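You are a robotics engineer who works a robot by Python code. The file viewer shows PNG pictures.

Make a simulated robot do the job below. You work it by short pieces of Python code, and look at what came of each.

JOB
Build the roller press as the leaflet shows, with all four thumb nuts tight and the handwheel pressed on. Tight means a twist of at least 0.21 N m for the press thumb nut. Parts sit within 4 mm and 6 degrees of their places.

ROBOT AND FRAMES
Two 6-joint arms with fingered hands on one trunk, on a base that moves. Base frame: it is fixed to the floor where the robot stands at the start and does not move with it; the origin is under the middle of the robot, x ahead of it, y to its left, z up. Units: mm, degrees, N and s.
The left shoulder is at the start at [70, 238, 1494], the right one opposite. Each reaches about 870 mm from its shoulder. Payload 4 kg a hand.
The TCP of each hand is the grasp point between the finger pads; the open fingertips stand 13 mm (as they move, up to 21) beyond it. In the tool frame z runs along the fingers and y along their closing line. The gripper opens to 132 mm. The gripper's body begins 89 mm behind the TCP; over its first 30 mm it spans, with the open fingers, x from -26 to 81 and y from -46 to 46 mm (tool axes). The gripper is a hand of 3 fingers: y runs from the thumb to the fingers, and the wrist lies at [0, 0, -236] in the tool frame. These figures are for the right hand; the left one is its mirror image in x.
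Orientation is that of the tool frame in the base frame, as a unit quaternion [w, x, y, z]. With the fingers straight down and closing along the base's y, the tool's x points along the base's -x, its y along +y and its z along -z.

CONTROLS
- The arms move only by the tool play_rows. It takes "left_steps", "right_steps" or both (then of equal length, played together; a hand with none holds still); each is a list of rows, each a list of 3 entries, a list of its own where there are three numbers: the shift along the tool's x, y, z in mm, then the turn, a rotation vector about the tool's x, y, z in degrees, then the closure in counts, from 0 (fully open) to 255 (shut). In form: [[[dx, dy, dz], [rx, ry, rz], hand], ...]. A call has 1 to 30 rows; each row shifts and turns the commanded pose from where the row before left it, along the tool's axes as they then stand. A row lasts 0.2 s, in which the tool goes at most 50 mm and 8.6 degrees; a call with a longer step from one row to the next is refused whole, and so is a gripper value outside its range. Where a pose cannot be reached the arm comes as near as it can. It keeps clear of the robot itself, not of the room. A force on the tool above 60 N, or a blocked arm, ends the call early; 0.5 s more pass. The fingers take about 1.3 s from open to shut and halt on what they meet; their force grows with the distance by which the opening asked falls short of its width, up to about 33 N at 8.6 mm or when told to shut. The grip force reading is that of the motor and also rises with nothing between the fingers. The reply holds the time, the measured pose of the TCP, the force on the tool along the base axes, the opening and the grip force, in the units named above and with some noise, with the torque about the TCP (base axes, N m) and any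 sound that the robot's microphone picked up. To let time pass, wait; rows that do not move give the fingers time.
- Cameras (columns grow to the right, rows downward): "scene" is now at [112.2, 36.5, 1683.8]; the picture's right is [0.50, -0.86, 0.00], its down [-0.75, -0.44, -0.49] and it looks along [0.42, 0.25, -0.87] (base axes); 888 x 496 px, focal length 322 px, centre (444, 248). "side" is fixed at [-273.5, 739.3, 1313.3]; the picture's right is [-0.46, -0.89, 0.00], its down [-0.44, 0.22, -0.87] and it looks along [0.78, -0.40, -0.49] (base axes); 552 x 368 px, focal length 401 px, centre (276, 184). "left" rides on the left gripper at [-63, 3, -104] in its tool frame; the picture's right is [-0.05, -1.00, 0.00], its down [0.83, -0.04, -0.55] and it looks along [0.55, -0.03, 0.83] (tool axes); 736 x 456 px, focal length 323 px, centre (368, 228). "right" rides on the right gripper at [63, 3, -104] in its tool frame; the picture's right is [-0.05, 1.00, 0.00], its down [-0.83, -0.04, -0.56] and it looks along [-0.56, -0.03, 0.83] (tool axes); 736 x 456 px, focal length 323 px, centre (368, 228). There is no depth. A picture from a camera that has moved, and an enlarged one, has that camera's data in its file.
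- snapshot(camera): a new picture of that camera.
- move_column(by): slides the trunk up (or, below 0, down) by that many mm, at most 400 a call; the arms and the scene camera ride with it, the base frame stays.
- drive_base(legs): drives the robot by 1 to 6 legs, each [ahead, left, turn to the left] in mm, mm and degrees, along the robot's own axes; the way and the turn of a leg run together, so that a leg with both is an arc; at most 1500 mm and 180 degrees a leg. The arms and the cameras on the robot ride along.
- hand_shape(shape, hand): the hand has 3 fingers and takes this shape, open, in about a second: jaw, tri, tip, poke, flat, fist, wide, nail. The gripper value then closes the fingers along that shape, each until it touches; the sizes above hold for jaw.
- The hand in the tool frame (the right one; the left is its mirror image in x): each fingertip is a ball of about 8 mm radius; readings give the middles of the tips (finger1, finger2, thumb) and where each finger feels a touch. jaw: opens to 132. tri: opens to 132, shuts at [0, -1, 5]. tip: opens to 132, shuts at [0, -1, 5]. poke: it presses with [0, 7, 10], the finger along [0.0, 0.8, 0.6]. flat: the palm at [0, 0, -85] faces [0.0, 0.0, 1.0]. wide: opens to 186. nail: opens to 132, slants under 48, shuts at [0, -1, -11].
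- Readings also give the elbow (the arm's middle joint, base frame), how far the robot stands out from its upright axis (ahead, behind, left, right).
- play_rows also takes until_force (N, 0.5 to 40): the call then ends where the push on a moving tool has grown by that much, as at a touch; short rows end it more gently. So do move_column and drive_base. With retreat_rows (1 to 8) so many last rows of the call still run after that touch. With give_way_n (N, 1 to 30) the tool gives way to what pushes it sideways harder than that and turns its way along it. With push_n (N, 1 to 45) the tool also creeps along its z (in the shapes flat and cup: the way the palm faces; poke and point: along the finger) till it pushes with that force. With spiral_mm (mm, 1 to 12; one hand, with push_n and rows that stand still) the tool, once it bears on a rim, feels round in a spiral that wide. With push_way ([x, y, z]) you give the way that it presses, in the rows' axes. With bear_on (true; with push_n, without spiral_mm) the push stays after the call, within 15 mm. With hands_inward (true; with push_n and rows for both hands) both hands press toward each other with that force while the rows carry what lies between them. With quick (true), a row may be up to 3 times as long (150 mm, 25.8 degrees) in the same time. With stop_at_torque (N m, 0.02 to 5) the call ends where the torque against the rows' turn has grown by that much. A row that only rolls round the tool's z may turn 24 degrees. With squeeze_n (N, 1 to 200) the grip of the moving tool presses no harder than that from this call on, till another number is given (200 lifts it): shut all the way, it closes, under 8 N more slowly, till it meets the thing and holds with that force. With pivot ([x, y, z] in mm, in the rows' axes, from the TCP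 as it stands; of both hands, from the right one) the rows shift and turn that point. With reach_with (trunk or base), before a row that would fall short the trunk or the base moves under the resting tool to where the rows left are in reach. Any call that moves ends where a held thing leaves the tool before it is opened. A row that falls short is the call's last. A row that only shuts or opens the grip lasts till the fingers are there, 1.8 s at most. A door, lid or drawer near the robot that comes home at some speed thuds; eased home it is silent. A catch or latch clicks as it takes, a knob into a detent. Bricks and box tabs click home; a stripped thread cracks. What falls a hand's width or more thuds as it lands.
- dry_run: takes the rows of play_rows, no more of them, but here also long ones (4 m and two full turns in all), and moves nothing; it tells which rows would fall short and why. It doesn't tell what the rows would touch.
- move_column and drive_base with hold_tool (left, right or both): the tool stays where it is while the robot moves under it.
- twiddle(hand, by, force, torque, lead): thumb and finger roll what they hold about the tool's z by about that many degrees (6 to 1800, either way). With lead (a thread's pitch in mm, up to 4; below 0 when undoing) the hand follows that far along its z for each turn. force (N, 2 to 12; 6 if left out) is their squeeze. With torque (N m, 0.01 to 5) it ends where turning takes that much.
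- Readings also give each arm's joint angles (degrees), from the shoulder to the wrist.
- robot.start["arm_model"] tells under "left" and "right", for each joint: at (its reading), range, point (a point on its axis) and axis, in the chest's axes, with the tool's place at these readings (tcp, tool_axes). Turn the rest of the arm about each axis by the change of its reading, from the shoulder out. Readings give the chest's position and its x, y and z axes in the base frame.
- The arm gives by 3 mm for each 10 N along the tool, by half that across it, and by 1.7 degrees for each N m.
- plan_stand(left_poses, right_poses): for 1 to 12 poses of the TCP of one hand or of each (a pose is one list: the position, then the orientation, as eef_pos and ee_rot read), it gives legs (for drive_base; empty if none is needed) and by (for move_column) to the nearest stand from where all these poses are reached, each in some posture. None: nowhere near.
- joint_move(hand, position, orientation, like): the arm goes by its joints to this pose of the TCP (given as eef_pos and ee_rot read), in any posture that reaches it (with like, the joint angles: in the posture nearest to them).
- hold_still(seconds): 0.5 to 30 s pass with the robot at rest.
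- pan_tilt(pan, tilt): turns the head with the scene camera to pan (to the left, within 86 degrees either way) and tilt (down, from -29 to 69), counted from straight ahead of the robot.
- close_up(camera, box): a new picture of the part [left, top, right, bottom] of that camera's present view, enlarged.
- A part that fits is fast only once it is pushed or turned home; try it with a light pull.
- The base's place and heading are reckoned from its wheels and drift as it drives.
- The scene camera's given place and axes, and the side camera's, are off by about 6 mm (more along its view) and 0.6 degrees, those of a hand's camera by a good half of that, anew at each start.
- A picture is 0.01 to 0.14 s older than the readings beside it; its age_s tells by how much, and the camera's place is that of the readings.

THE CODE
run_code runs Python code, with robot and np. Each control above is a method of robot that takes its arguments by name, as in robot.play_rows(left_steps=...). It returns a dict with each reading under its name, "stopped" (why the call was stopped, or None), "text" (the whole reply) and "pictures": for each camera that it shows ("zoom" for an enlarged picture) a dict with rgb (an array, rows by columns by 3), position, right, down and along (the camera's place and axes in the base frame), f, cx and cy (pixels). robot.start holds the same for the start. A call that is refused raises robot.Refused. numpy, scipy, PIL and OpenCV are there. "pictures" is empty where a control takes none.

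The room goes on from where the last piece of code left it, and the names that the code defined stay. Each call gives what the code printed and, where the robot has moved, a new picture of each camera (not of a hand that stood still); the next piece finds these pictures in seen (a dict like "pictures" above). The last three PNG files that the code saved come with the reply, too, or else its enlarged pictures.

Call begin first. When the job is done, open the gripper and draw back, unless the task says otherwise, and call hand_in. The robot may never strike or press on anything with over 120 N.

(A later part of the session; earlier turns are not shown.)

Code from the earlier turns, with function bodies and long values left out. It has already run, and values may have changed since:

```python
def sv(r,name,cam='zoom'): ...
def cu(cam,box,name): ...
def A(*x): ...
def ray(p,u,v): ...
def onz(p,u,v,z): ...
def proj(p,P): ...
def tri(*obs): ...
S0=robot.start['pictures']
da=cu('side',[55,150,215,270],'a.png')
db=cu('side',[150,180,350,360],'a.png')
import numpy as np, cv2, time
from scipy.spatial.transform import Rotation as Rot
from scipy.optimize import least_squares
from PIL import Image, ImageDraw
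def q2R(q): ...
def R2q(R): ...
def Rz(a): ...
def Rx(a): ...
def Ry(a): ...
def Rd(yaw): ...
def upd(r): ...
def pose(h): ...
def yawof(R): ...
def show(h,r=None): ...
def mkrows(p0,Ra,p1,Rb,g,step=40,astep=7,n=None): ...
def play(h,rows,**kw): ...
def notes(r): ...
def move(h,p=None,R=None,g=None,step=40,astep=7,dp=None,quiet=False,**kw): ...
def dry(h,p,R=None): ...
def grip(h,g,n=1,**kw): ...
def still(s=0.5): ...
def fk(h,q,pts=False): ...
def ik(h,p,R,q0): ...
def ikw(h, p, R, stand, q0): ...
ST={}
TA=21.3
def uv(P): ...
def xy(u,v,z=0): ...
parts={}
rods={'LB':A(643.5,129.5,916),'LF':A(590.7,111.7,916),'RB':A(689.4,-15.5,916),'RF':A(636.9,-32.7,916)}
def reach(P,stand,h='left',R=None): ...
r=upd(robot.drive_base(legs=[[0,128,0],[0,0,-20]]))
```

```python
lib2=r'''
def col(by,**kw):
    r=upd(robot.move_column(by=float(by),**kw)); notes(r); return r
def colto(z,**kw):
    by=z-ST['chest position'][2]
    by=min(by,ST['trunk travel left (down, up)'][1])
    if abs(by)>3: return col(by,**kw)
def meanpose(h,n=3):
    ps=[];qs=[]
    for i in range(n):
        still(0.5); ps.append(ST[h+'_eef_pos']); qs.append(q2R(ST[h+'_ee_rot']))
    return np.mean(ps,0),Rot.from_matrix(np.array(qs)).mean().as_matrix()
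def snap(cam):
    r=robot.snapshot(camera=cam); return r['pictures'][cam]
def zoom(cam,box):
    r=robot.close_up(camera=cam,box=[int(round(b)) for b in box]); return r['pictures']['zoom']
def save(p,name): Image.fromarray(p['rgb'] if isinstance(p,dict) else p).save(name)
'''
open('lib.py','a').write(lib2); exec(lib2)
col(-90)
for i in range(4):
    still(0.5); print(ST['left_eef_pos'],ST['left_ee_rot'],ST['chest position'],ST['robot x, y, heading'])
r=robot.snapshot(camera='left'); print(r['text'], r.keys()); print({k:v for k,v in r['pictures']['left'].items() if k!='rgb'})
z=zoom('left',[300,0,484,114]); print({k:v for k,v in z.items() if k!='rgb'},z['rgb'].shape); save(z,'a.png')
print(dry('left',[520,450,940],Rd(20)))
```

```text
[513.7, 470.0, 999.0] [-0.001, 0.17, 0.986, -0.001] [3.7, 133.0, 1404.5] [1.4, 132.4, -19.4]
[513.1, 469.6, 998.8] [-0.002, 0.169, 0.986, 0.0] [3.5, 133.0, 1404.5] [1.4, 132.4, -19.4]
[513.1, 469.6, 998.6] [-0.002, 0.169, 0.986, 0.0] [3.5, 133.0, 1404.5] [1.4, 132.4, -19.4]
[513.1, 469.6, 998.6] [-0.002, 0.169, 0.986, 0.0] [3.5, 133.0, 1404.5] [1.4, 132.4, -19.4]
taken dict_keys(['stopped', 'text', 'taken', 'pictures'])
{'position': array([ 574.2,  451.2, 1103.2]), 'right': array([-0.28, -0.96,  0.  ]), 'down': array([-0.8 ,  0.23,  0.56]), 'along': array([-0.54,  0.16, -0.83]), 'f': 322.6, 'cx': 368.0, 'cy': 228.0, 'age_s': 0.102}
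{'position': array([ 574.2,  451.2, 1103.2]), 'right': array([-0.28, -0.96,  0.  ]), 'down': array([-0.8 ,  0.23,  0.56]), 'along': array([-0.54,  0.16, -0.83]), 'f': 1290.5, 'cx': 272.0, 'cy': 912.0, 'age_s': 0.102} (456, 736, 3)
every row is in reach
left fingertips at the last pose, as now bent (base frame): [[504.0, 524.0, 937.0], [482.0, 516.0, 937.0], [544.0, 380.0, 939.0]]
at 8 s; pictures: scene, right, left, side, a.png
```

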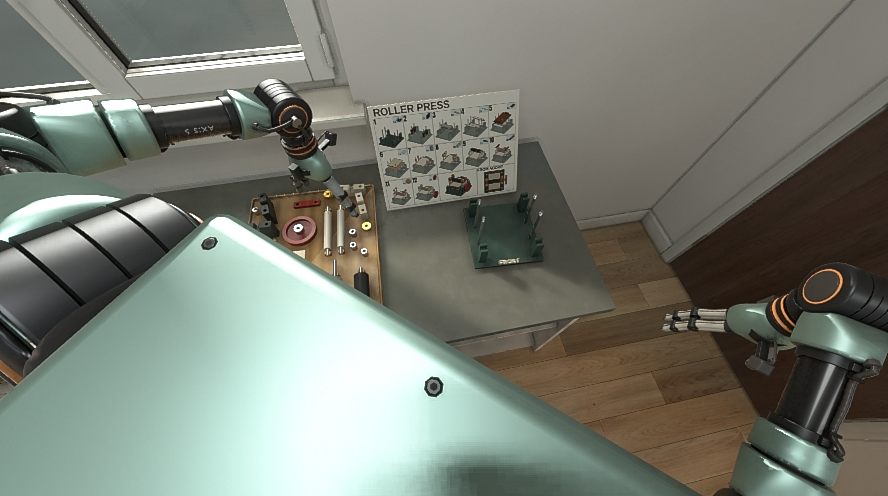

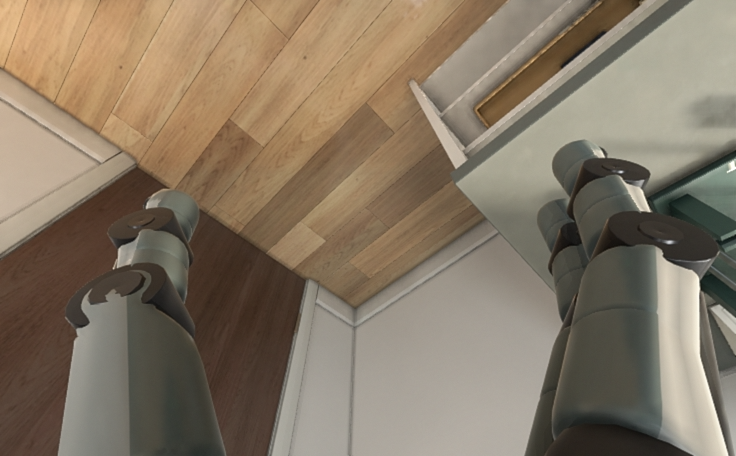

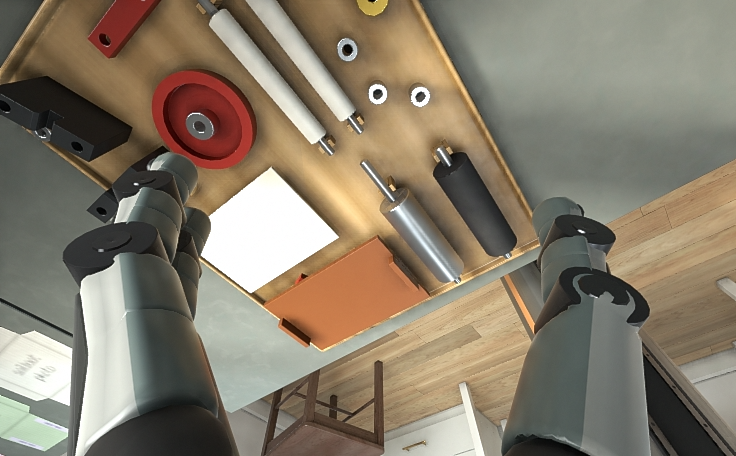

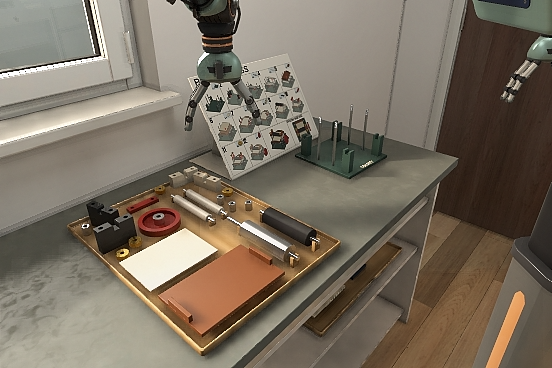

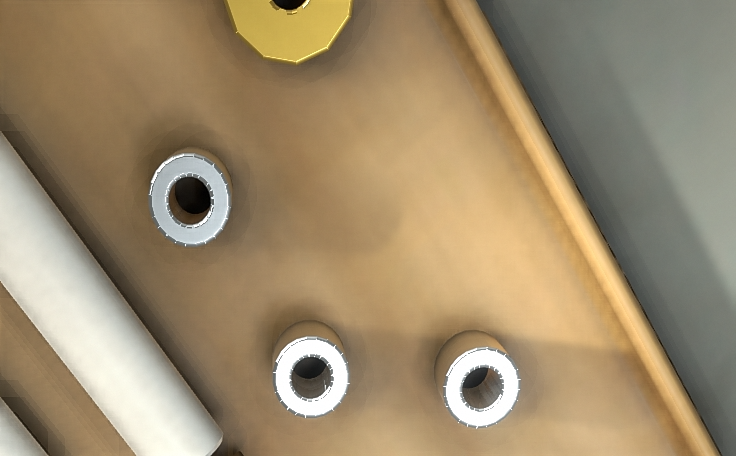

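```python
lib3=r'''
SZ={'left':(736,456),'right':(736,456),'scene':(888,496),'side':(552,368)}
def hires(cam,k=2):
    W,H=SZ[cam]; w,h=W//k,H//k; rows=[]
    for j in range(k):
        row=[]
        for i in range(k):
            z=zoom(cam,[i*w,j*h,(i+1)*w,(j+1)*h]); row.append(z['rgb'])
            if i==0 and j==0: p=dict(z)
        rows.append(np.hstack(row))
    p['rgb']=np.vstack(rows); p['cam']=cam
    if cam in('left','right'): p['tcp']=pose(cam)
    return p
CAL={'left':np.zeros(6),'right':np.zeros(6)}
def fix(p,d=None):
    if d is None: d=CAL.get(p.get('cam'),np.zeros(6))
    C=np.array([p['right'],p['down'],p['along']]).T
    C=Rot.from_matrix(C).as_matrix()
    C2=C@Rot.from_rotvec(np.radians(d[3:])).as_matrix()
    q=dict(p); q['position']=np.array(p['position'])+C@d[:3]; q['right'],q['down'],q['along']=C2.T; q['cam']=None
    return q
def rect(p,c,half=(60,60),res=5,ex=(1,0,0),ey=(0,1,0)):
    # image right = ex, image up = ey
    nx,ny=int(2*half[0]*res),int(2*half[1]*res)
    a=(np.arange(nx)+.5)/res-half[0]; b=half[1]-(np.arange(ny)+.5)/res
    P=np.array(c,float)+a[None,:,None]*np.array(ex,float)+b[:,None,None]*np.array(ey,float)
    m=(proj(p,P)-0.5).astype(np.float32)
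    return cv2.remap(p['rgb'],m[...,0],m[...,1],cv2.INTER_LINEAR)
'''
open('lib.py','a').write(lib3); exec(lib3)
t0=time.time()
calp=[]
for P,R in [([520,480,900],Rd(-20)),([540,500,950],Rd(20)),([520,500,900],Rd(70)),([500,480,940],Rd(120)),([510,480,900],Rd(160)),([510,500,930],Rd(200))]:
    d=dry('left',P,R)
    if not d.startswith('every'): print(d); continue
    move('left',P,R); still(0.5); calp.append(hires('left',4)); print(ST['left_joint angles'])
print(time.time()-t0)
im=np.vstack([np.hstack([cv2.resize(p['rgb'],(552,342),interpolation=cv2.INTER_AREA) for p in calp[i:i+3]]) for i in (0,3)]); save(im,'a.png')
```

```text
>> left joints allow a turn about the tool's z of: [80.0, -260.0]
left t 10.1 p [516.8 479.  904.8] yaw -20.0 z [ 0.01 -0.01 -1.  ] F [-0.9, -0.2, -0.7] T [0.0, -0.04, 0.0] w 131.9 gf 0.0 stop None
[-12.1, 53.5, 0.0, 94.5, -127.2, 80.2, -86.9]
  >> left joints allow a turn about the tool's z of: [120.0, -220.0]
left t 12.3 p [540.6 501.5 946.1] yaw 19.9 z [-0.  0. -1.] F [-0.3, -0.3, 0.2] T [-0.02, -0.01, 0.01] w 131.9 gf 0.0 stop None
[-8.8, 59.8, 0.0, 92.8, -120.7, 82.8, -48.3]
  >> left joints allow a turn about the tool's z of: [170.0, -170.0]
left t 14.7 p [523.3 499.7 899.5] yaw 70.2 z [ 0.  0. -1.] F [0.0, 0.1, 0.2] T [0.02, 0.04, 0.0] w 131.9 gf 0.0 stop None
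[-11.9, 54.7, 0.0, 91.1, -125.8, 78.5, 0.6]
  >> left joints allow a turn about the tool's z of: [230.0, -110.0]
left t 17.2 p [499.5 480.  943.6] yaw 120.0 z [ 0.  0. -1.] F [1.1, -0.2, -0.4] T [0.03, -0.02, 0.0] w 131.9 gf 0.1 stop None
[-20.9, 67.0, 0.0, 103.3, -117.2, 74.7, 62.1]
  >> left joints allow a turn about the tool's z of: [260.0, -70.0]
left t 19.3 p [509.6 480.  897.5] yaw 160.3 z [-0.   -0.01 -1.  ] F [-0.1, 0.1, -0.3] T [-0.01, 0.02, -0.03] w 131.9 gf 0.1 stop None
[-13.5, 53.4, 0.0, 94.7, -127.1, 79.3, 93.5]
  >> left joints allow a turn about the tool's z of: [310.0, -30.0]
left t 21.6 p [510.9 498.5 930.9] yaw -159.8 z [ 0.  0. -1.] F [-0.1, -0.6, 0.2] T [-0.02, -0.01, 0.01] w 131.9 gf 0.0 stop None
[-18.7, 64.6, 0.0, 98.1, -117.8, 74.8, 137.2]
74.57701849937439
at 22 s; pictures: scene, left, side, a.png
```

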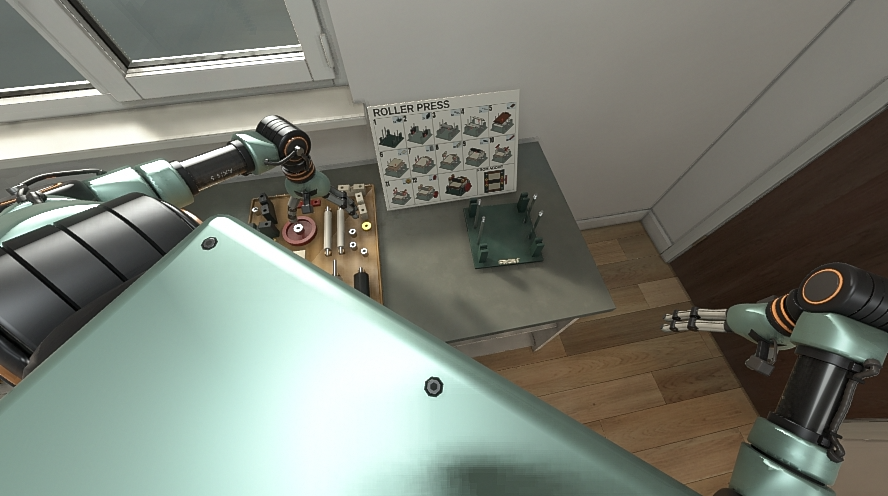

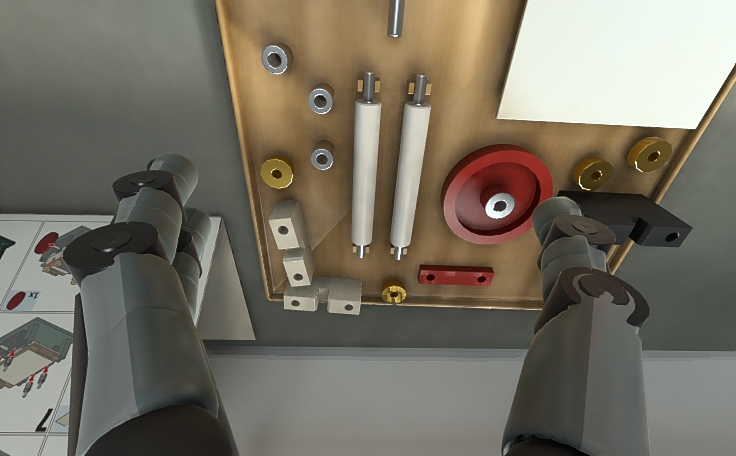

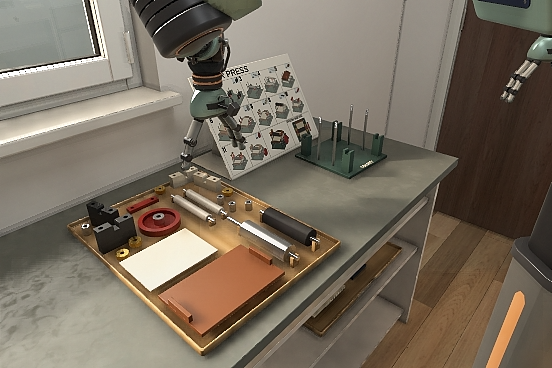

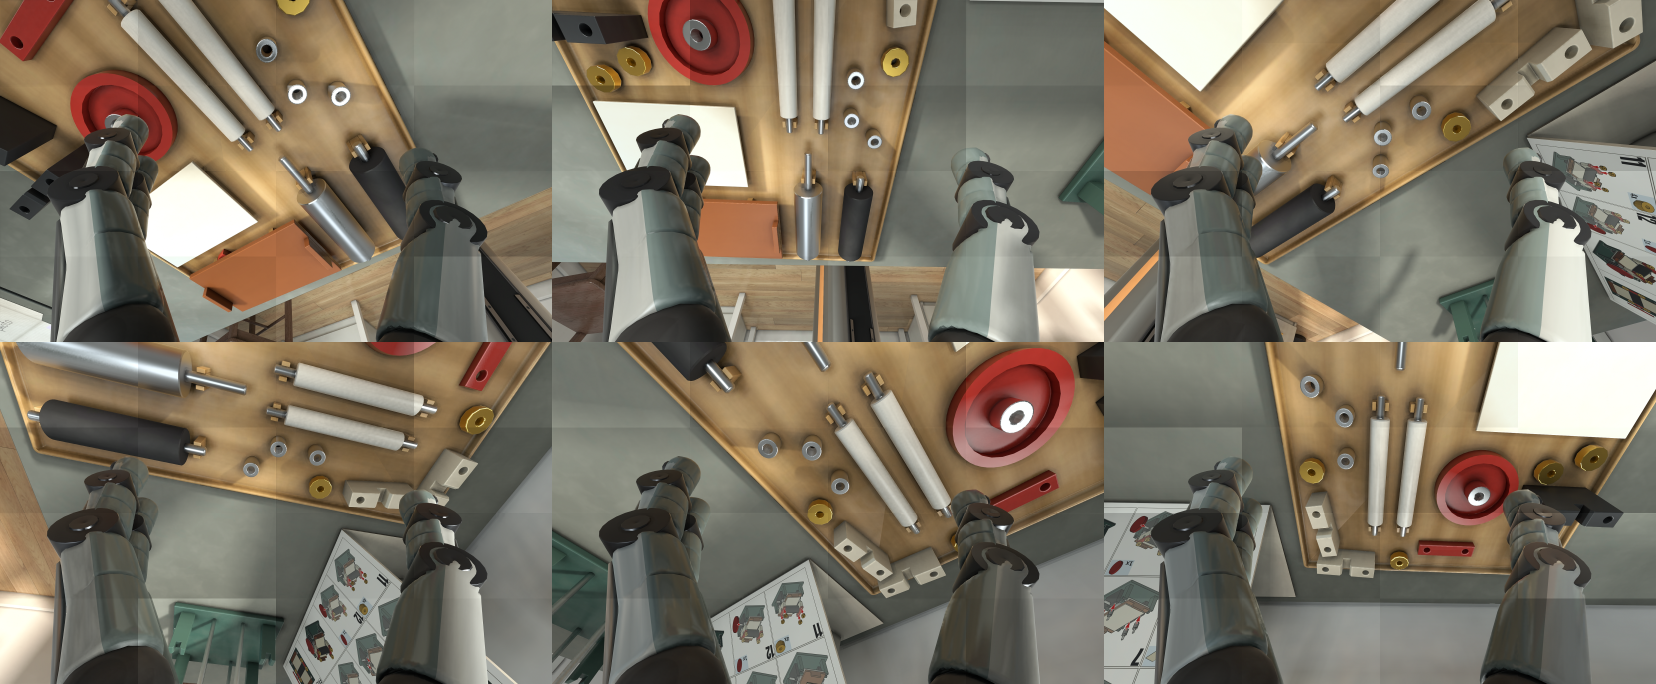

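```python
for p in calp: print(p['tcp'][0],yawof(p['tcp'][1]).round(1),p['position'],p['f'],p['cx'],p['cy'])
k=2944/552
def mo(i,x,y): return (calp[i],(x-552*(i%3))*k,(y-342*(i//3))*k)
F={'sp1':[mo(0,266,48),mo(1,856,80),mo(2,1421,110),mo(3,317,457),mo(4,840,486),mo(5,1346,461)],
'sp2':[mo(0,297,94),mo(1,851,121),mo(2,1382,138),mo(3,278,449),mo(4,812,450),mo(5,1344,418)],
'sp3':[mo(0,341,96),mo(1,875,142),mo(2,1380,171),mo(3,250,468),mo(4,768,448),mo(5,1310,387)],
'nut4':[mo(1,896,63),mo(2,1457,128),mo(3,320,488),mo(4,820,514),mo(5,1311,472)],
'hub':[mo(1,697,35),mo(4,1017,417),mo(5,1479,496)],
'nut3':[mo(3,479,421),mo(5,1399,563)],'nut1':[mo(1,601,78),mo(5,1594,459)],'nut2':[mo(1,633,61),mo(5,1549,473)],
'up2a':[mo(1,905,10),mo(2,1512,97),mo(3,363,500),mo(4,848,548),mo(5,1316,514)],
'up2b':[mo(2,1571,52),mo(4,879,571),mo(5,1327,549)],
'up1a':[mo(2,1627,25),mo(4,891,589),mo(5,1326,570)],
'up1b':[mo(3,464,471),mo(4,933,574),mo(5,1366,573)],
'strapa':[mo(0,17,42),mo(3,482,374),mo(4,1046,486),mo(5,1467,551)]}
X={}
for n,o in F.items():
    X[n],e=tri(*o); print(n,X[n],e)
tiles=[]
for n in F:
    row=[rect(o[0],onz(*o,X[n][2]),(14,14),4) for o in F[n]]
    row+= [np.zeros_like(row[0])]*(6-len(row)); tiles.append(np.vstack(row))
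save(np.hstack(tiles),'a.png')
```

```text
[516.8 479.1 904.8] -20.0 [ 575.9  461.2 1007. ] 1290.5 1472.0 912.0
[540.5 501.3 946. ] 19.8 [ 598.6  524.4 1049. ] 1290.5 1472.0 912.0
[523.2 499.5 899.6] 70.0 [ 539.5  558.9 1004.6] 1290.5 1472.0 912.0
[499.4 480.1 943.4] 119.8 [ 463.9  532.  1045.5] 1290.5 1472.0 912.0
[509.6 480.3 897.7] 160.2 [ 447.1  497.1 1000.4] 1290.5 1472.0 912.0
[510.9 498.7 930.5] -159.9 [ 451.1  472.8 1034.4] 1290.5 1472.0 912.0
sp1 [553.76 476.31 791.18] [1.02 1.13 0.25 0.13 0.71 1.65]
sp2 [512.24 461.55 793.59] [0.7  0.41 0.7  0.27 1.52 1.13]
sp3 [499.11 425.01 792.49] [0.75 1.5  0.64 1.29 0.9  1.47]
nut4 [583.18 445.98 785.57] [1.56 1.04 0.46 1.1  0.71]
hub [532.47 629.37 794.99] [0.8  0.68 1.07]
nut3 [668.53 594.92 790.54] [0.2 0.2]
nut1 [449.99 721.71 785.98] [0.96 0.96]
nut2 [481.33 689.82 786.04] [0.58 0.58]
up2a [625.36 466.53 801.67] [3.49 3.97 1.97 1.91 0.56]
up2b [671.06 492.28 801.26] [0.95 1.83 1.5 ]
up1a [704.37 500.98 804.55] [1.41 2.7  2.13]
up1b [691.4  553.09 803.35] [1.05 1.94 1.78]
strapa [594.1  624.95 832.09] [14.39 21.44 17.85 14.63]
at 22 s; pictures: a.png
```

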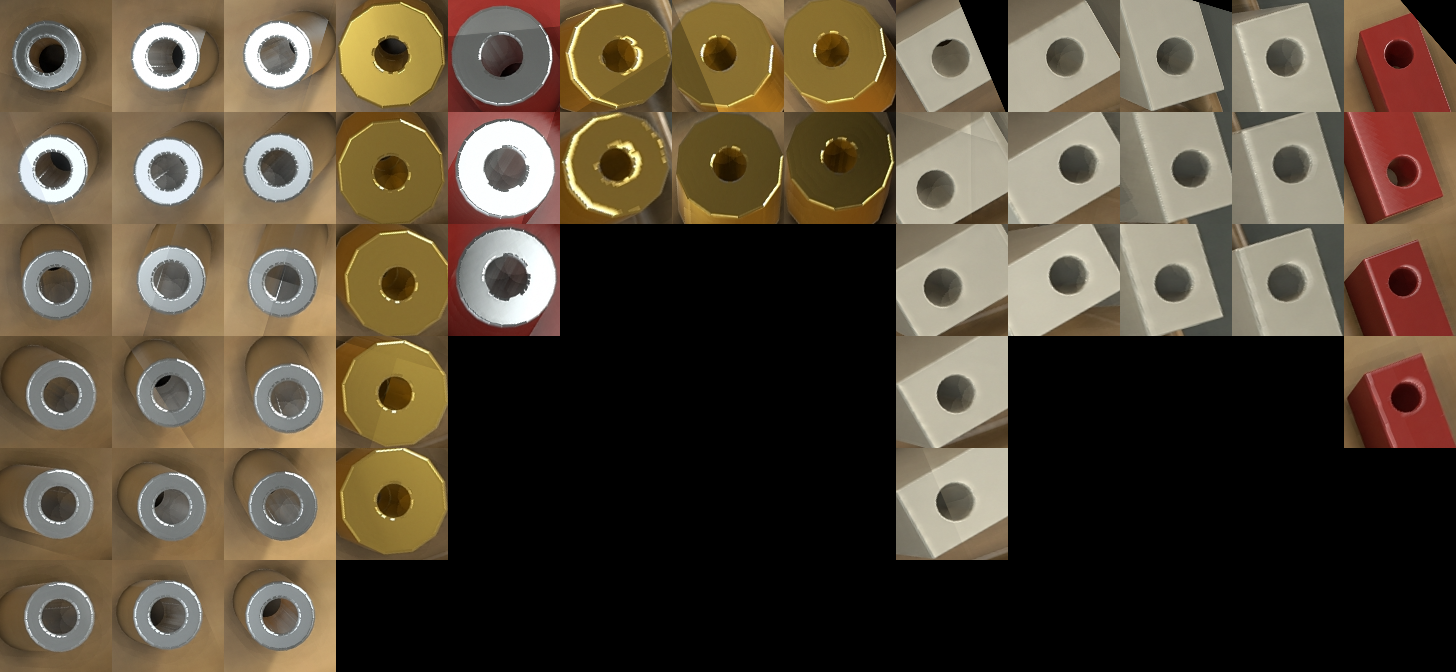

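```python
lib4=r'''
from scipy.ndimage import map_coordinates, gaussian_filter
from scipy.optimize import minimize
def circfit(p,c,radii,search=4,res=8,ex=(1,0,0),ey=(0,1,0),freer=False,arc=None):
    half=max(radii)+search+2
    im=rect(p,c,(half,half),res,ex,ey).astype(float)
    im=np.sqrt(im+10)
    gx=np.stack([gaussian_filter(im[...,k],1.5,order=(0,1)) for k in range(3)],-1)
    gy=np.stack([gaussian_filter(im[...,k],1.5,order=(1,0)) for k in range(3)],-1)
    th=np.linspace(0,2*np.pi,72,endpoint=False) if arc is None else np.radians(np.linspace(arc[0],arc[1],60))
    cs,sn=np.cos(th),np.sin(th); n0=im.shape[0]/2-0.5
    def score(a,b,rr):
        s=0
        for r in rr:
            x=n0+(a+r*cs)*res; y=n0-(b+r*sn)*res
            g=np.stack([map_coordinates(gx[...,k],[y,x],order=1)*cs-map_coordinates(gy[...,k],[y,x],order=1)*sn for k in range(3)],-1)
            s+=np.mean(np.sqrt(np.linalg.norm(g,axis=1)))
        return s
    gr=np.arange(-search,search+.01,.4)
    best=max(((score(a,b,radii),a,b) for a in gr for b in gr))
    if freer:
        s=minimize(lambda x:-score(x[0],x[1],x[2:]),[best[1],best[2]]+list(radii),method='Nelder-Mead',options=dict(xatol=.01,fatol=1e-5,initial_simplex=np.array([best[1],best[2]]+list(radii))+np.vstack([np.zeros(2+len(radii)),.25*np.eye(2+len(radii))])))
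    else:
        s=minimize(lambda x:-score(x[0],x[1],radii),best[1:],method='Nelder-Mead',options=dict(xatol=.01,fatol=1e-5,initial_simplex=np.array(best[1:])+np.vstack([np.zeros(2),.25*np.eye(2)])))
    P=np.array(c,float)+s.x[0]*np.array(ex)+s.x[1]*np.array(ey)
    return P,(s.x[2:] if freer else radii),-s.fun
def drawcirc(p,P,radii,half=14,res=4,ex=(1,0,0),ey=(0,1,0)):
    im=rect(p,P,(half,half),res,ex,ey).copy(); c=im.shape[0]/2-.5
    for r in radii: cv2.circle(im,(int(c*16),int(c*16)),int(r*res*16),(0,255,0),1,cv2.LINE_AA,4)
    return im
'''
open('lib.py','a').write(lib4); exec(lib4)
RAD={'sp':[4.7,8.6],'nu':[4.2],'hu':[5.3,12.5],'up':[4.7]}
OBS=[];tiles=[]
for n in F:
    if n in('strapa','nut3'): continue
    row=[]
    for o in F[n]:
        P,rr,s=circfit(o[0],onz(*o,X[n][2]),RAD[n[:2]],search=5.2 if n=='up2a' else 3,freer=True)
        OBS.append((n,[i for i,p in enumerate(calp) if p is o[0]][0],proj(o[0],P))); row.append(drawcirc(o[0],P,rr))
        print(n,np.round(rr,2),end='; ')
    row+= [np.zeros_like(row[0])]*(6-len(row)); tiles.append(np.vstack(row))
save(np.hstack(tiles),'a.png')
names=sorted(set(o[0] for o in OBS))
def res(x,pp=False,w=1):
    d=x[:6];PX=x[6:6+3*len(names)].reshape(-1,3);r=[]
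    E=x[6+3*len(names):].reshape(-1,6) if pp else np.zeros((len(calp),6))
    cams=[fix(fix(p,d),E[i]) for i,p in enumerate(calp)]
    for n,i,u in OBS: r+=list((proj(cams[i],PX[names.index(n)])-u)/0.7)
    if pp: r+=list((E/np.array([.5,.5,.5,.15,.15,.15])).ravel())
    r+=list(d/np.array([3,3,3,.4,.4,.4]))
    return np.array(r)
x0=np.r_[np.zeros(6),np.array([X[n] for n in names]).ravel()]
s=least_squares(res,x0); print('\n',s.x[:6],np.std(s.fun)*.7)
s2=least_squares(res,np.r_[s.x,np.zeros(36)],args=(True,),loss='soft_l1'); print(s2.x[:6],np.std(s2.fun[:2*len(OBS)])*.7); print(s2.x[-36:].reshape(-1,6))
for n,P in zip(names,s2.x[6:].reshape(-1,3)): print(n,P)
```

```text
sp1 [4.42 8.61]; sp1 [4.6  8.46]; sp1 [4.5  8.62]; sp1 [4.47 8.73]; sp1 [4.44 8.69]; sp1 [4.47 8.71]; sp2 [4.62 8.22]; sp2 [4.66 8.38]; sp2 [4.67 8.36]; sp2 [4.48 8.59]; sp2 [4.42 8.54]; sp2 [4.46 8.57]; sp3 [4.67 8.34]; sp3 [4.63 8.44]; sp3 [4.5  8.55]; sp3 [4.49 8.6 ]; sp3 [4.47 8.55]; sp3 [4.53 8.56]; nut4 [4.22]; nut4 [4.23]; nut4 [4.21]; nut4 [4.18]; nut4 [4.23]; hub [ 5.26 12.55]; hub [ 5.4  12.17]; hub [ 5.36 12.39]; nut1 [4.17]; nut1 [4.17]; nut2 [4.19]; nut2 [4.17]; up2a [4.69]; up2a [4.71]; up2a [4.72]; up2a [4.69]; up2a [4.71]; up2b [4.69]; up2b [4.66]; up2b [4.66]; up1a [4.59]; up1a [4.56]; up1a [4.59]; up1b [4.63]; up1b [4.59]; up1b [4.58]; 
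 [  0.85  10.79 -19.16   0.21  -0.7    1.  ] 1.591117847268455
[-0.55 -1.28 -1.    0.16 -0.07  0.04] 0.24601022366553366
[[-0.    0.17 -0.44 -0.03  0.01  0.05]
 [-0.02 -0.19 -0.03  0.05  0.01 -0.04]
 [-0.11 -0.08  0.67  0.06 -0.04 -0.  ]
 [-0.17  0.02 -0.07 -0.02 -0.06 -0.02]
 [ 0.28  0.43 -0.04 -0.07  0.04  0.06]
 [ 0.03 -0.34  0.04  0.04  0.03 -0.03]]
hub [533.12 632.7  789.41]
nut1 [447.94 726.88 780.72]
nut2 [479.59 696.02 780.61]
nut4 [584.44 444.99 780.49]
sp1 [554.2  475.98 787.18]
sp2 [512.4  460.56 786.82]
sp3 [499.01 423.38 787.05]
up1a [708.61 500.35 799.48]
up1b [692.6  553.36 799.79]
up2a [624.57 465.11 799.28]
up2b [672.46 492.8  799.35]
at 22 s; pictures: a.png
```

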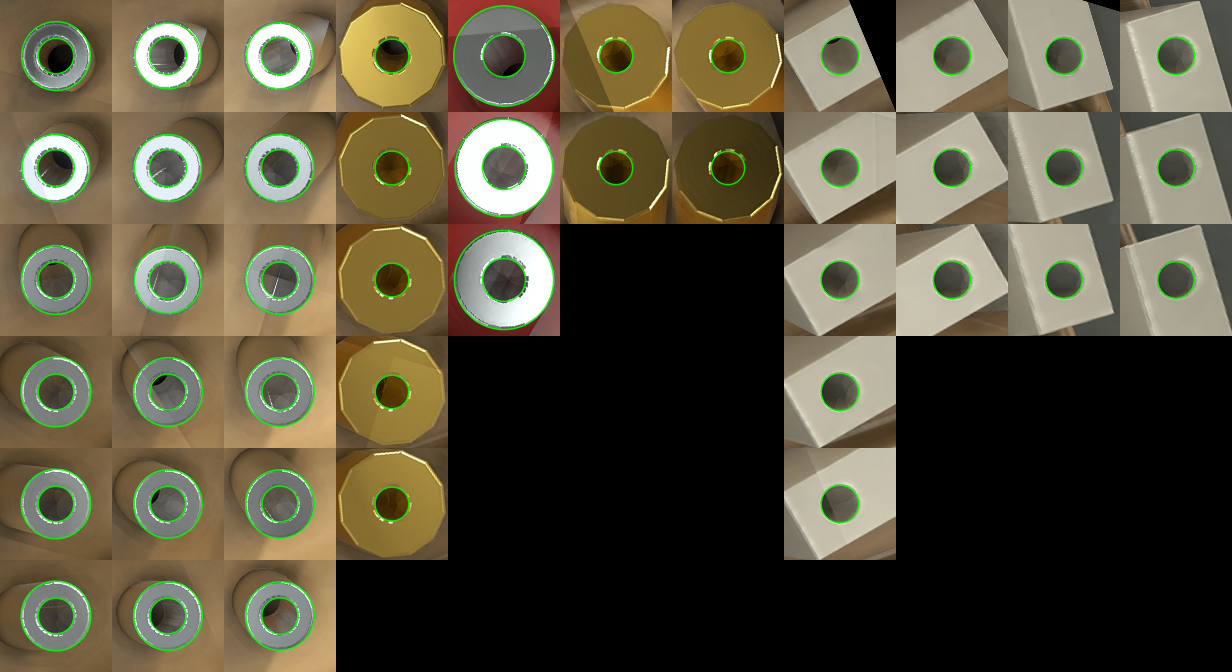

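```python
t0=time.time()
def tilt(yaw,ax,ay): return Rd(yaw)@Rx(ax)@Ry(ay)
for P,R in [([480,600,930],tilt(200,0,0)),([440,560,900],tilt(200,0,-25)),([530,420,880],tilt(180,0,20)),([520,540,900],tilt(130,20,0)),([560,600,1010],tilt(60,0,-20)),([600,520,900],tilt(20,-20,0))]:
    d=dry('left',P,R)
    if not d.startswith('every'): print(d); continue
    move('left',P,R); still(0.5); calp.append(hires('left',4)); print(ST['left_joint angles'])
print(time.time()-t0,len(calp))
ims=[cv2.resize(p['rgb'],(552,342),interpolation=cv2.INTER_AREA) for p in calp[6:]]; ims+=[ims[0]*0]*(6-len(ims))
save(np.vstack([np.hstack(ims[:3]),np.hstack(ims[3:])]),'a.png')
```

```text
left hand would fall short: row 2 (row 2: the arm can't take that pose from this posture; short by 52.0 mm and 0.0 degrees; the last pose is in reach with the trunk moved by 50.0 mm; with reach_with the robot looks for a place from which the rows are in reach)
left fingertips at the last pose, as now bent (base frame): [[492.0, 528.0, 925.0], [515.0, 536.0, 925.0], [453.0, 672.0, 926.0]]
  >> left joints allow a turn about the tool's z of: [280.0, -60.0]
left t 23.4 p [439.6 562.5 900.1] yaw -160.0 z [-0.39 -0.15 -0.91] F [0.6, 0.5, -0.3] T [0.02, -0.01, 0.02] w 131.9 gf 0.1 stop None
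[-10.4, 58.1, 0.0, 72.7, -107.9, 93.6, 112.6]
  >> left joints allow a turn about the tool's z of: [290.0, -50.0]
left t 25.8 p [526.8 420.7 878.1] yaw 179.5 z [ 0.34  0.01 -0.94] F [-0.4, 0.7, 0.5] T [0.05, -0.03, 0.01] w 131.9 gf 0.0 stop None
[-20.4, 42.8, 0.0, 105.2, -150.8, 64.2, 122.7]
  >> left joints allow a turn about the tool's z of: [250.0, -90.0]
left t 28.3 p [521.5 538.1 901.2] yaw 129.9 z [ 0.26  0.22 -0.94] F [-0.8, -0.6, 0.4] T [-0.01, 0.0, 0.0] w 131.9 gf 0.2 stop None
[-27.7, 61.6, 0.0, 102.3, -144.2, 63.4, 79.6]
left hand would fall short: row 4, 5, 6 (row 4: the arm can't take that pose from this posture; short by 10.0 mm and 5.0 degrees; the last pose is in reach with the trunk moved by 50.0 mm; with reach_with the robot looks for a place from which the rows are in reach)
left fingertips at the last pose, as now bent (base frame): [[502.0, 648.0, 1010.0], [490.0, 629.0, 1001.0], [625.0, 564.0, 1007.0]]
left hand would fall short: row 10 (row 10: joint 4 at its end (1 is at the shoulder); short by 4.0 mm and 3.0 degrees; another posture of the arm reaches the last pose; with reach_with the robot looks for a place from which the rows are in reach)
left fingertips at the last pose, as now bent (base frame): [[586.0, 592.0, 921.0], [564.0, 583.0, 921.0], [623.0, 456.0, 871.0]]
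40.141883850097656 9
at 29 s; pictures: scene, left, side, a.png
```

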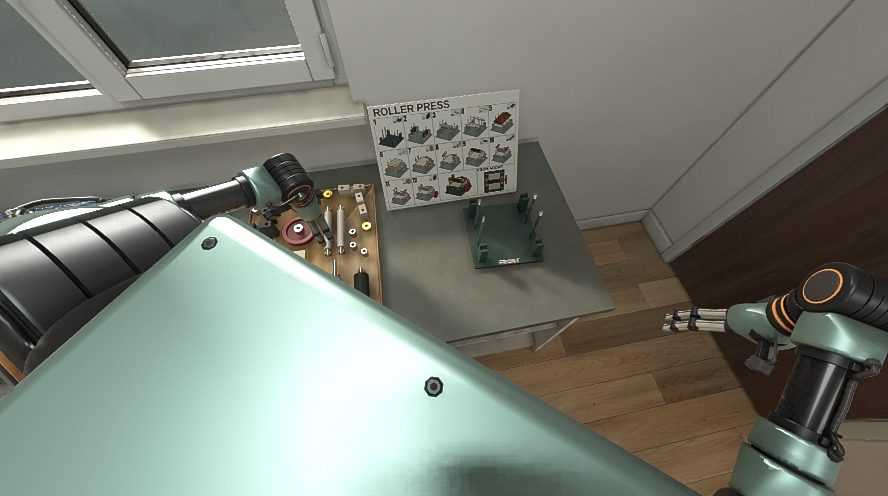

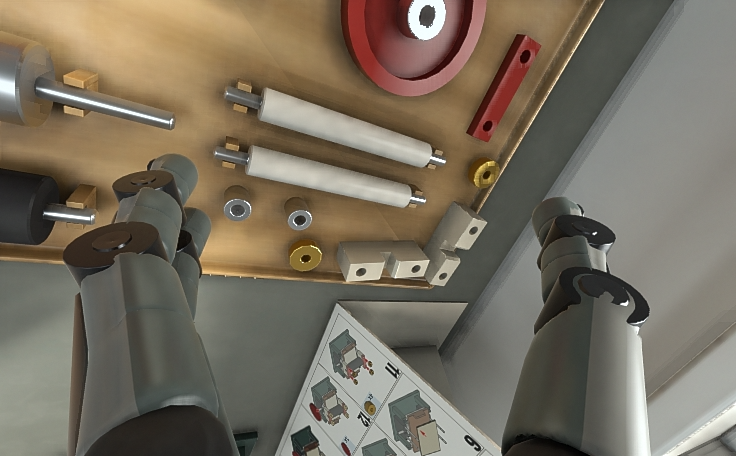

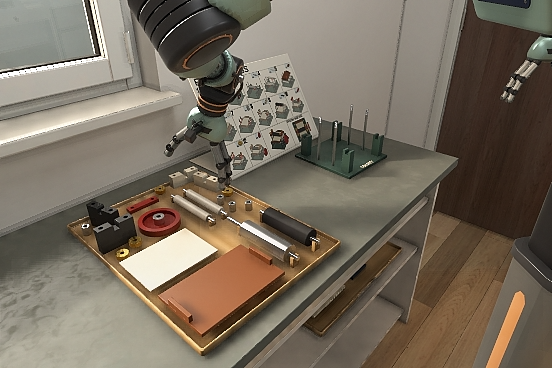

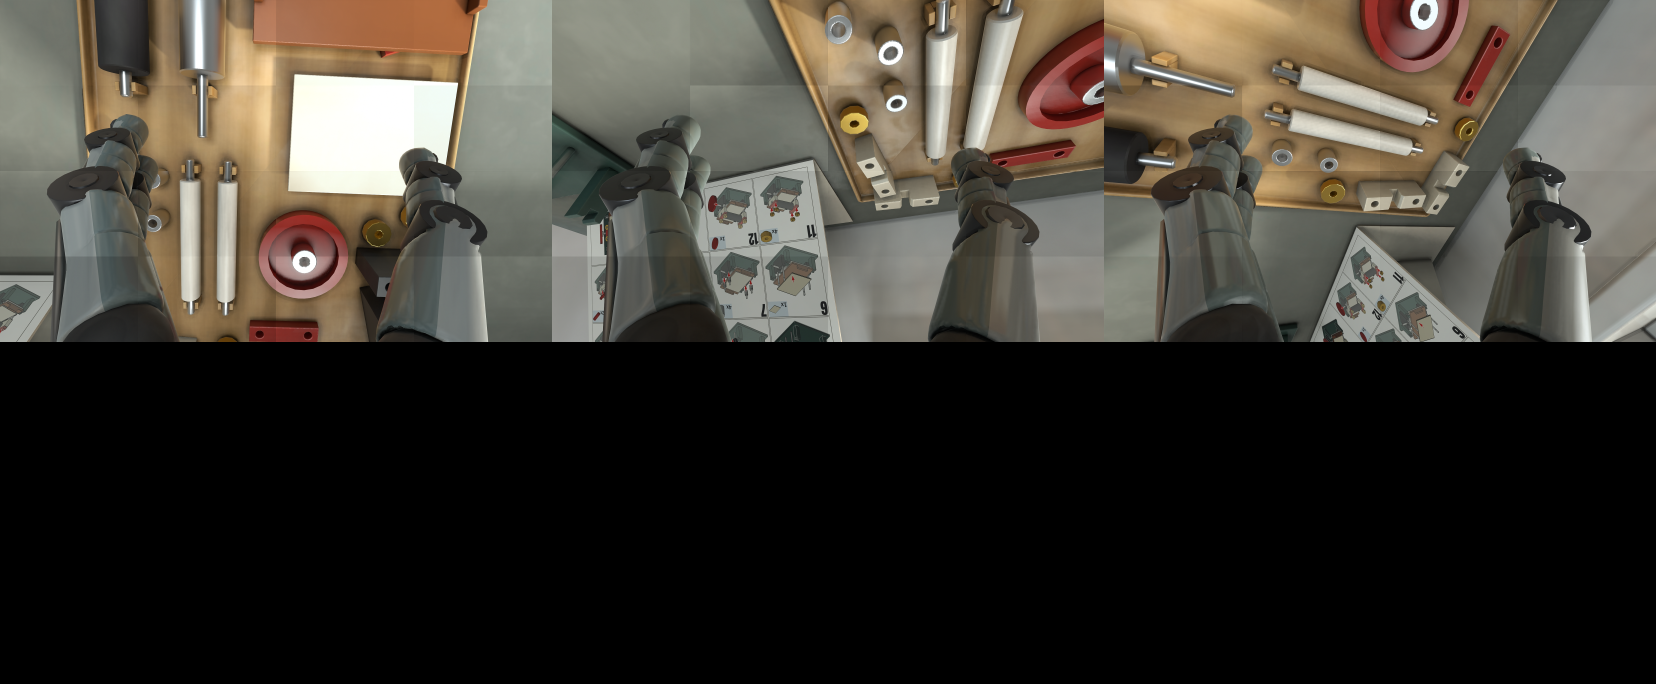

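```python
CAL['left']=s2.x[:6].copy(); XX=dict(zip(names,s2.x[6:].reshape(-1,3)))
vis={6:['hub','sp1','nut2'],7:['sp1','sp2','sp3','nut4','up2a','up2b','up1b'],8:['hub','sp1','sp2','nut4','up2a','up2b','up1b','up1a']}
OBS=[o for o in OBS if o[1]<6]; tiles=[]
for i,ns in vis.items():
    p=fix(calp[i]); row=[]
    for n in ns:
        P,rr,s_=circfit(p,XX[n],RAD[n[:2]],search=3,freer=True); OBS.append((n,i,proj(p,P))); row.append(drawcirc(p,P,rr)); print(i,n,P-XX[n],rr)
    row+=[row[0]*0]*(8-len(row)); tiles.append(np.hstack(row))
save(np.vstack(tiles),'a.png')
s3=least_squares(res,np.r_[s2.x,np.zeros(18)],args=(True,),loss='soft_l1'); print(s3.x[:6],np.std(s3.fun[:2*len(OBS)])*.7); print(s3.x[-54:].reshape(-1,6))
for n,P in zip(names,s3.x[6:].reshape(-1,3)): print(n,P)
print(np.sqrt(np.diag(np.linalg.inv(s3.jac.T@s3.jac)))[:9])
```

```text
6 hub [-0.87  0.44  0.  ] [ 5.83 12.23]
6 sp1 [-1.13  0.61  0.  ] [4.48 8.14]
6 nut2 [-1.21 -0.04  0.  ] [4.36]
7 sp1 [0.04 0.22 0.  ] [4.52 8.26]
7 sp2 [0.58 0.47 0.  ] [5.01 8.26]
7 sp3 [0.28 0.33 0.  ] [4.54 8.71]
7 nut4 [-0.13  0.21  0.  ] [4.25]
7 up2a [-0.66  0.06  0.  ] [4.72]
7 up2b [-1.04 -0.16  0.  ] [4.61]
7 up1b [-1.57 -0.81  0.  ] [4.58]
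8 hub [0.65 3.03 0.  ] [ 5.52 12.6 ]
8 sp1 [0.84 2.25 0.  ] [4.51 8.92]
8 sp2 [0.69 2.06 0.  ] [4.58 8.88]
8 nut4 [1.   2.13 0.  ] [4.27]
8 up2a [1.15 2.24 0.  ] [4.76]
8 up2b [1.37 2.37 0.  ] [4.69]
8 up1b [1.37 2.79 0.  ] [4.7]
8 up1a [1.59 2.42 0.  ] [4.7]
[-0.86 -0.26 -3.36  0.13 -0.02 -0.03] 0.29517355628703956
[[-0.01  0.2  -0.38 -0.04  0.01  0.03]
 [-0.15 -0.17 -0.17  0.08  0.01 -0.05]
 [-0.02 -0.24  0.72  0.1  -0.04  0.  ]
 [-0.07 -0.04 -0.12  0.01 -0.02 -0.02]
 [ 0.66  0.53  0.06 -0.01  0.05  0.08]
 [ 0.41 -0.26  0.15  0.04  0.06 -0.03]
 [ 0.01 -0.15 -0.53  0.05  0.02  0.01]
 [-0.15 -0.06 -0.22 -0.19  0.01 -0.01]
 [-0.52  0.36  1.25 -0.07 -0.12 -0.  ]]
hub [532.97 633.68 791.01]
nut1 [447.22 728.18 782.17]
nut2 [479.04 697.24 781.96]
nut4 [584.79 445.18 781.95]
sp1 [554.35 476.3  788.64]
sp2 [512.41 460.79 788.51]
sp3 [498.99 423.33 788.44]
up1a [709.35 500.98 801.08]
up1b [693.51 554.28 801.07]
up2a [625.07 465.46 800.78]
up2b [673.08 493.34 800.93]
[0.45 0.95 1.19 0.11 0.15 0.22 0.71 0.91 1.9 ]
at 29 s; pictures: a.png
```

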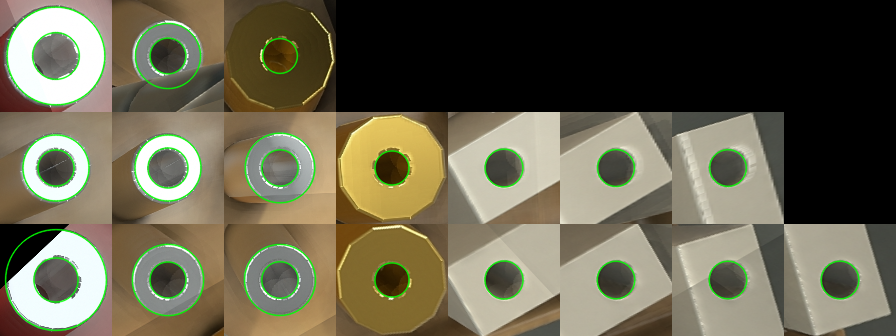

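```python
CAL['left']=s3.x[:6].copy(); XX=dict(zip(names,s3.x[6:].reshape(-1,3)))
def stand(cz=None):
    c=ST['chest position']; ax=np.array(ST['chest axes'])[0]
    return (c[0],c[1],np.degrees(np.arctan2(ax[1],ax[0])),c[2] if cz is None else cz)
def iks(P,R,h='left',czs=(1490,1420,1350,1280,1210),q0=(30,20,0,70,20,-95,0)):
    for cz in czs:
        best=None
        for j7 in (-100,100):
            q=list(q0);q[6]=j7
            q,e=ikw(h,A(*P),R,stand(cz),q)
            if best is None or e<best[1]: best=(q,e)
        print('   cz',cz,best[0].round(0),round(best[1],1))
for n,P in [('L hi',(617,120,1010)),('L lo',(617,120,810)),('R hi',(663,-24,1010)),('R lo',(663,-24,810)),('blk1',(493,723,815)),('blk2',(569,742,815)),('steel',(334,449,795)),('bed',(247,583,795))]:
    print(n); iks(P,Rd(198))
```

```text
L hi
   cz 1490 [ 33.  -5.   0.  64.  -4. -97. -50.] 0.0
   cz 1420 [  35.   -6.    0.   73.   -5. -108.  -51.] 0.0
   cz 1350 [  38.   -6.    0.   79.   -6. -115.  -51.] 14.7
   cz 1280 [  40.   -9.    0.   86.  -11. -115.  -53.] 53.6
   cz 1210 [  40.  -18.    0.   95.  -31. -115.  -61.] 85.8
L lo
   cz 1490 [ 42.  -4.   0.  11.  -3. -47. -48.] 33.0
   cz 1420 [ 47.  -4.   0.  14.  -3. -61. -48.] 0.0
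   cz 1350 [ 34.  -5.   0.  51.  -4. -85. -50.] 0.0
   cz 1280 [ 33.  -5.   0.  65.  -4. -98. -50.] 0.0
   cz 1210 [  35.   -6.    0.   74.   -5. -110.  -51.] 0.0
R hi
   cz 1490 [ 62. -14.   0.  11.  -7. -68. -38.] 24.1
   cz 1420 [ 68. -15.   0.  11.  -5. -78. -38.] 8.9
   cz 1350 [ 70. -15.   0.  19.  -5. -90. -38.] 0.0
   cz 1280 [  71.  -16.    0.   30.   -5. -102.  -39.] 0.0
   cz 1210 [  78.  -16.    0.   30.   -3. -109.  -38.] 0.0
R lo
   cz 1490 [ 45. -12.   0.  11.  -9. -40. -39.] 101.2
   cz 1420 [ 50. -13.   0.  11.  -9. -50. -39.] 68.2
   cz 1350 [ 56. -13.   0.  11.  -8. -60. -38.] 41.8
   cz 1280 [ 63. -14.   0.  11.  -7. -70. -38.] 21.6
   cz 1210 [ 69. -15.   0.  11.  -5. -79. -38.] 7.1
blk1
   cz 1490 [  16.   44.    0.   11.   59.  -45. -113.] 33.7
   cz 1420 [  20.   49.    0.   11.   58.  -57. -115.] 1.1
   cz 1350 [-11.  62.   0.  50.  75. -64. -92.] 0.0
   cz 1280 [-41.  85.   0.  64. 107. -52. -86.] 0.0
   cz 1210 [-37.  90.   0.  58. 112. -65. -90.] 27.0
blk2
   cz 1490 [  21.   44.    0.   11.   52.  -41. -109.] 73.9
   cz 1420 [  26.   48.    0.   11.   50.  -52. -110.] 41.3
   cz 1350 [  32.   53.    0.   11.   48.  -63. -111.] 15.5
   cz 1280 [  24.   59.    0.   27.   54.  -76. -104.] 0.0
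   cz 1210 [ 10.  69.   0.  45.  68. -83. -94.] 0.0
steel
   cz 1490 [-29.  27.   0.  85.  29. -57. -55.] 0.0
   cz 1420 [-37.  37.   0. 102.  33. -63. -45.] 0.0
   cz 1350 [-46.  55.   0. 116.  40. -61. -29.] 0.0
   cz 1280 [-60.  90.   0. 127.  45. -49.   3.] 16.7
   cz 1210 [-48.  90.   0. 135.  53. -69.   3.] 49.8
bed
   cz 1490 [-45.  40.   0.  78.  51. -37. -66.] 0.0
   cz 1420 [-61.  56.   0.  95.  50. -32. -45.] 0.0
   cz 1350 [-66.  70.   0. 104.  49. -38. -28.] 41.7
   cz 1280 [-66.  79.   0. 116.  42. -56. -10.] 88.8
   cz 1210 [-66.  84.   0. 132.  34. -77.   8.] 126.3
at 29 s; pictures: none, as the robot has not moved
```

```python
move('left',[510,470,980],Rd(150)); colto(1490)
move('left',[500,400,1080],Rd(170)); print(ST['left_joint angles'])
q,e=ikw('left',A(520,300,1080),Rd(198),stand(),[20,10,0,85,10,-100,-50]); print(q,e)
try:
    r=upd(robot.joint_move(hand='left',position=[520,300,1080],orientation=R2q(Rd(198)),like=[float(x) for x in q])); notes(r); show('left'); print(ST['left_joint angles'])
except robot.Refused as e: print('refused',e)
```

```text
>> left joints allow a turn about the tool's z of: [260.0, -70.0]
left t 30.2 p [510.5 469.1 981.6] yaw 150.3 z [ 0.01  0.   -1.  ] F [0.1, 0.1, -0.1] T [0.01, 0.0, 0.0] w 131.9 gf 0.2 stop None
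  >> left joints allow a turn about the tool's z of: [290.0, -50.0]
left t 32.9 p [ 501.4  400.3 1080. ] yaw 170.0 z [ 0. -0. -1.] F [-0.6, 0.4, -1.0] T [0.02, -0.02, 0.0] w 131.9 gf 0.1 stop None
[-7.8, 54.3, 0.0, 113.3, -126.1, 95.9, 118.2]
[   7.4    23.16    0.    109.49   25.73 -115.    -44.13] 1.1443480592039375
left t 39.5 p [ 520.4  301.1 1078.9] yaw -161.9 z [ 0.01 -0.   -1.  ] F [-0.4, -0.1, 0.8] T [0.03, -0.02, -0.01] w 131.9 gf 0.1 stop None
[7.0, 23.6, 0.0, 110.5, 26.3, -115.1, -43.5]
at 40 s; pictures: scene, right, left, side
```

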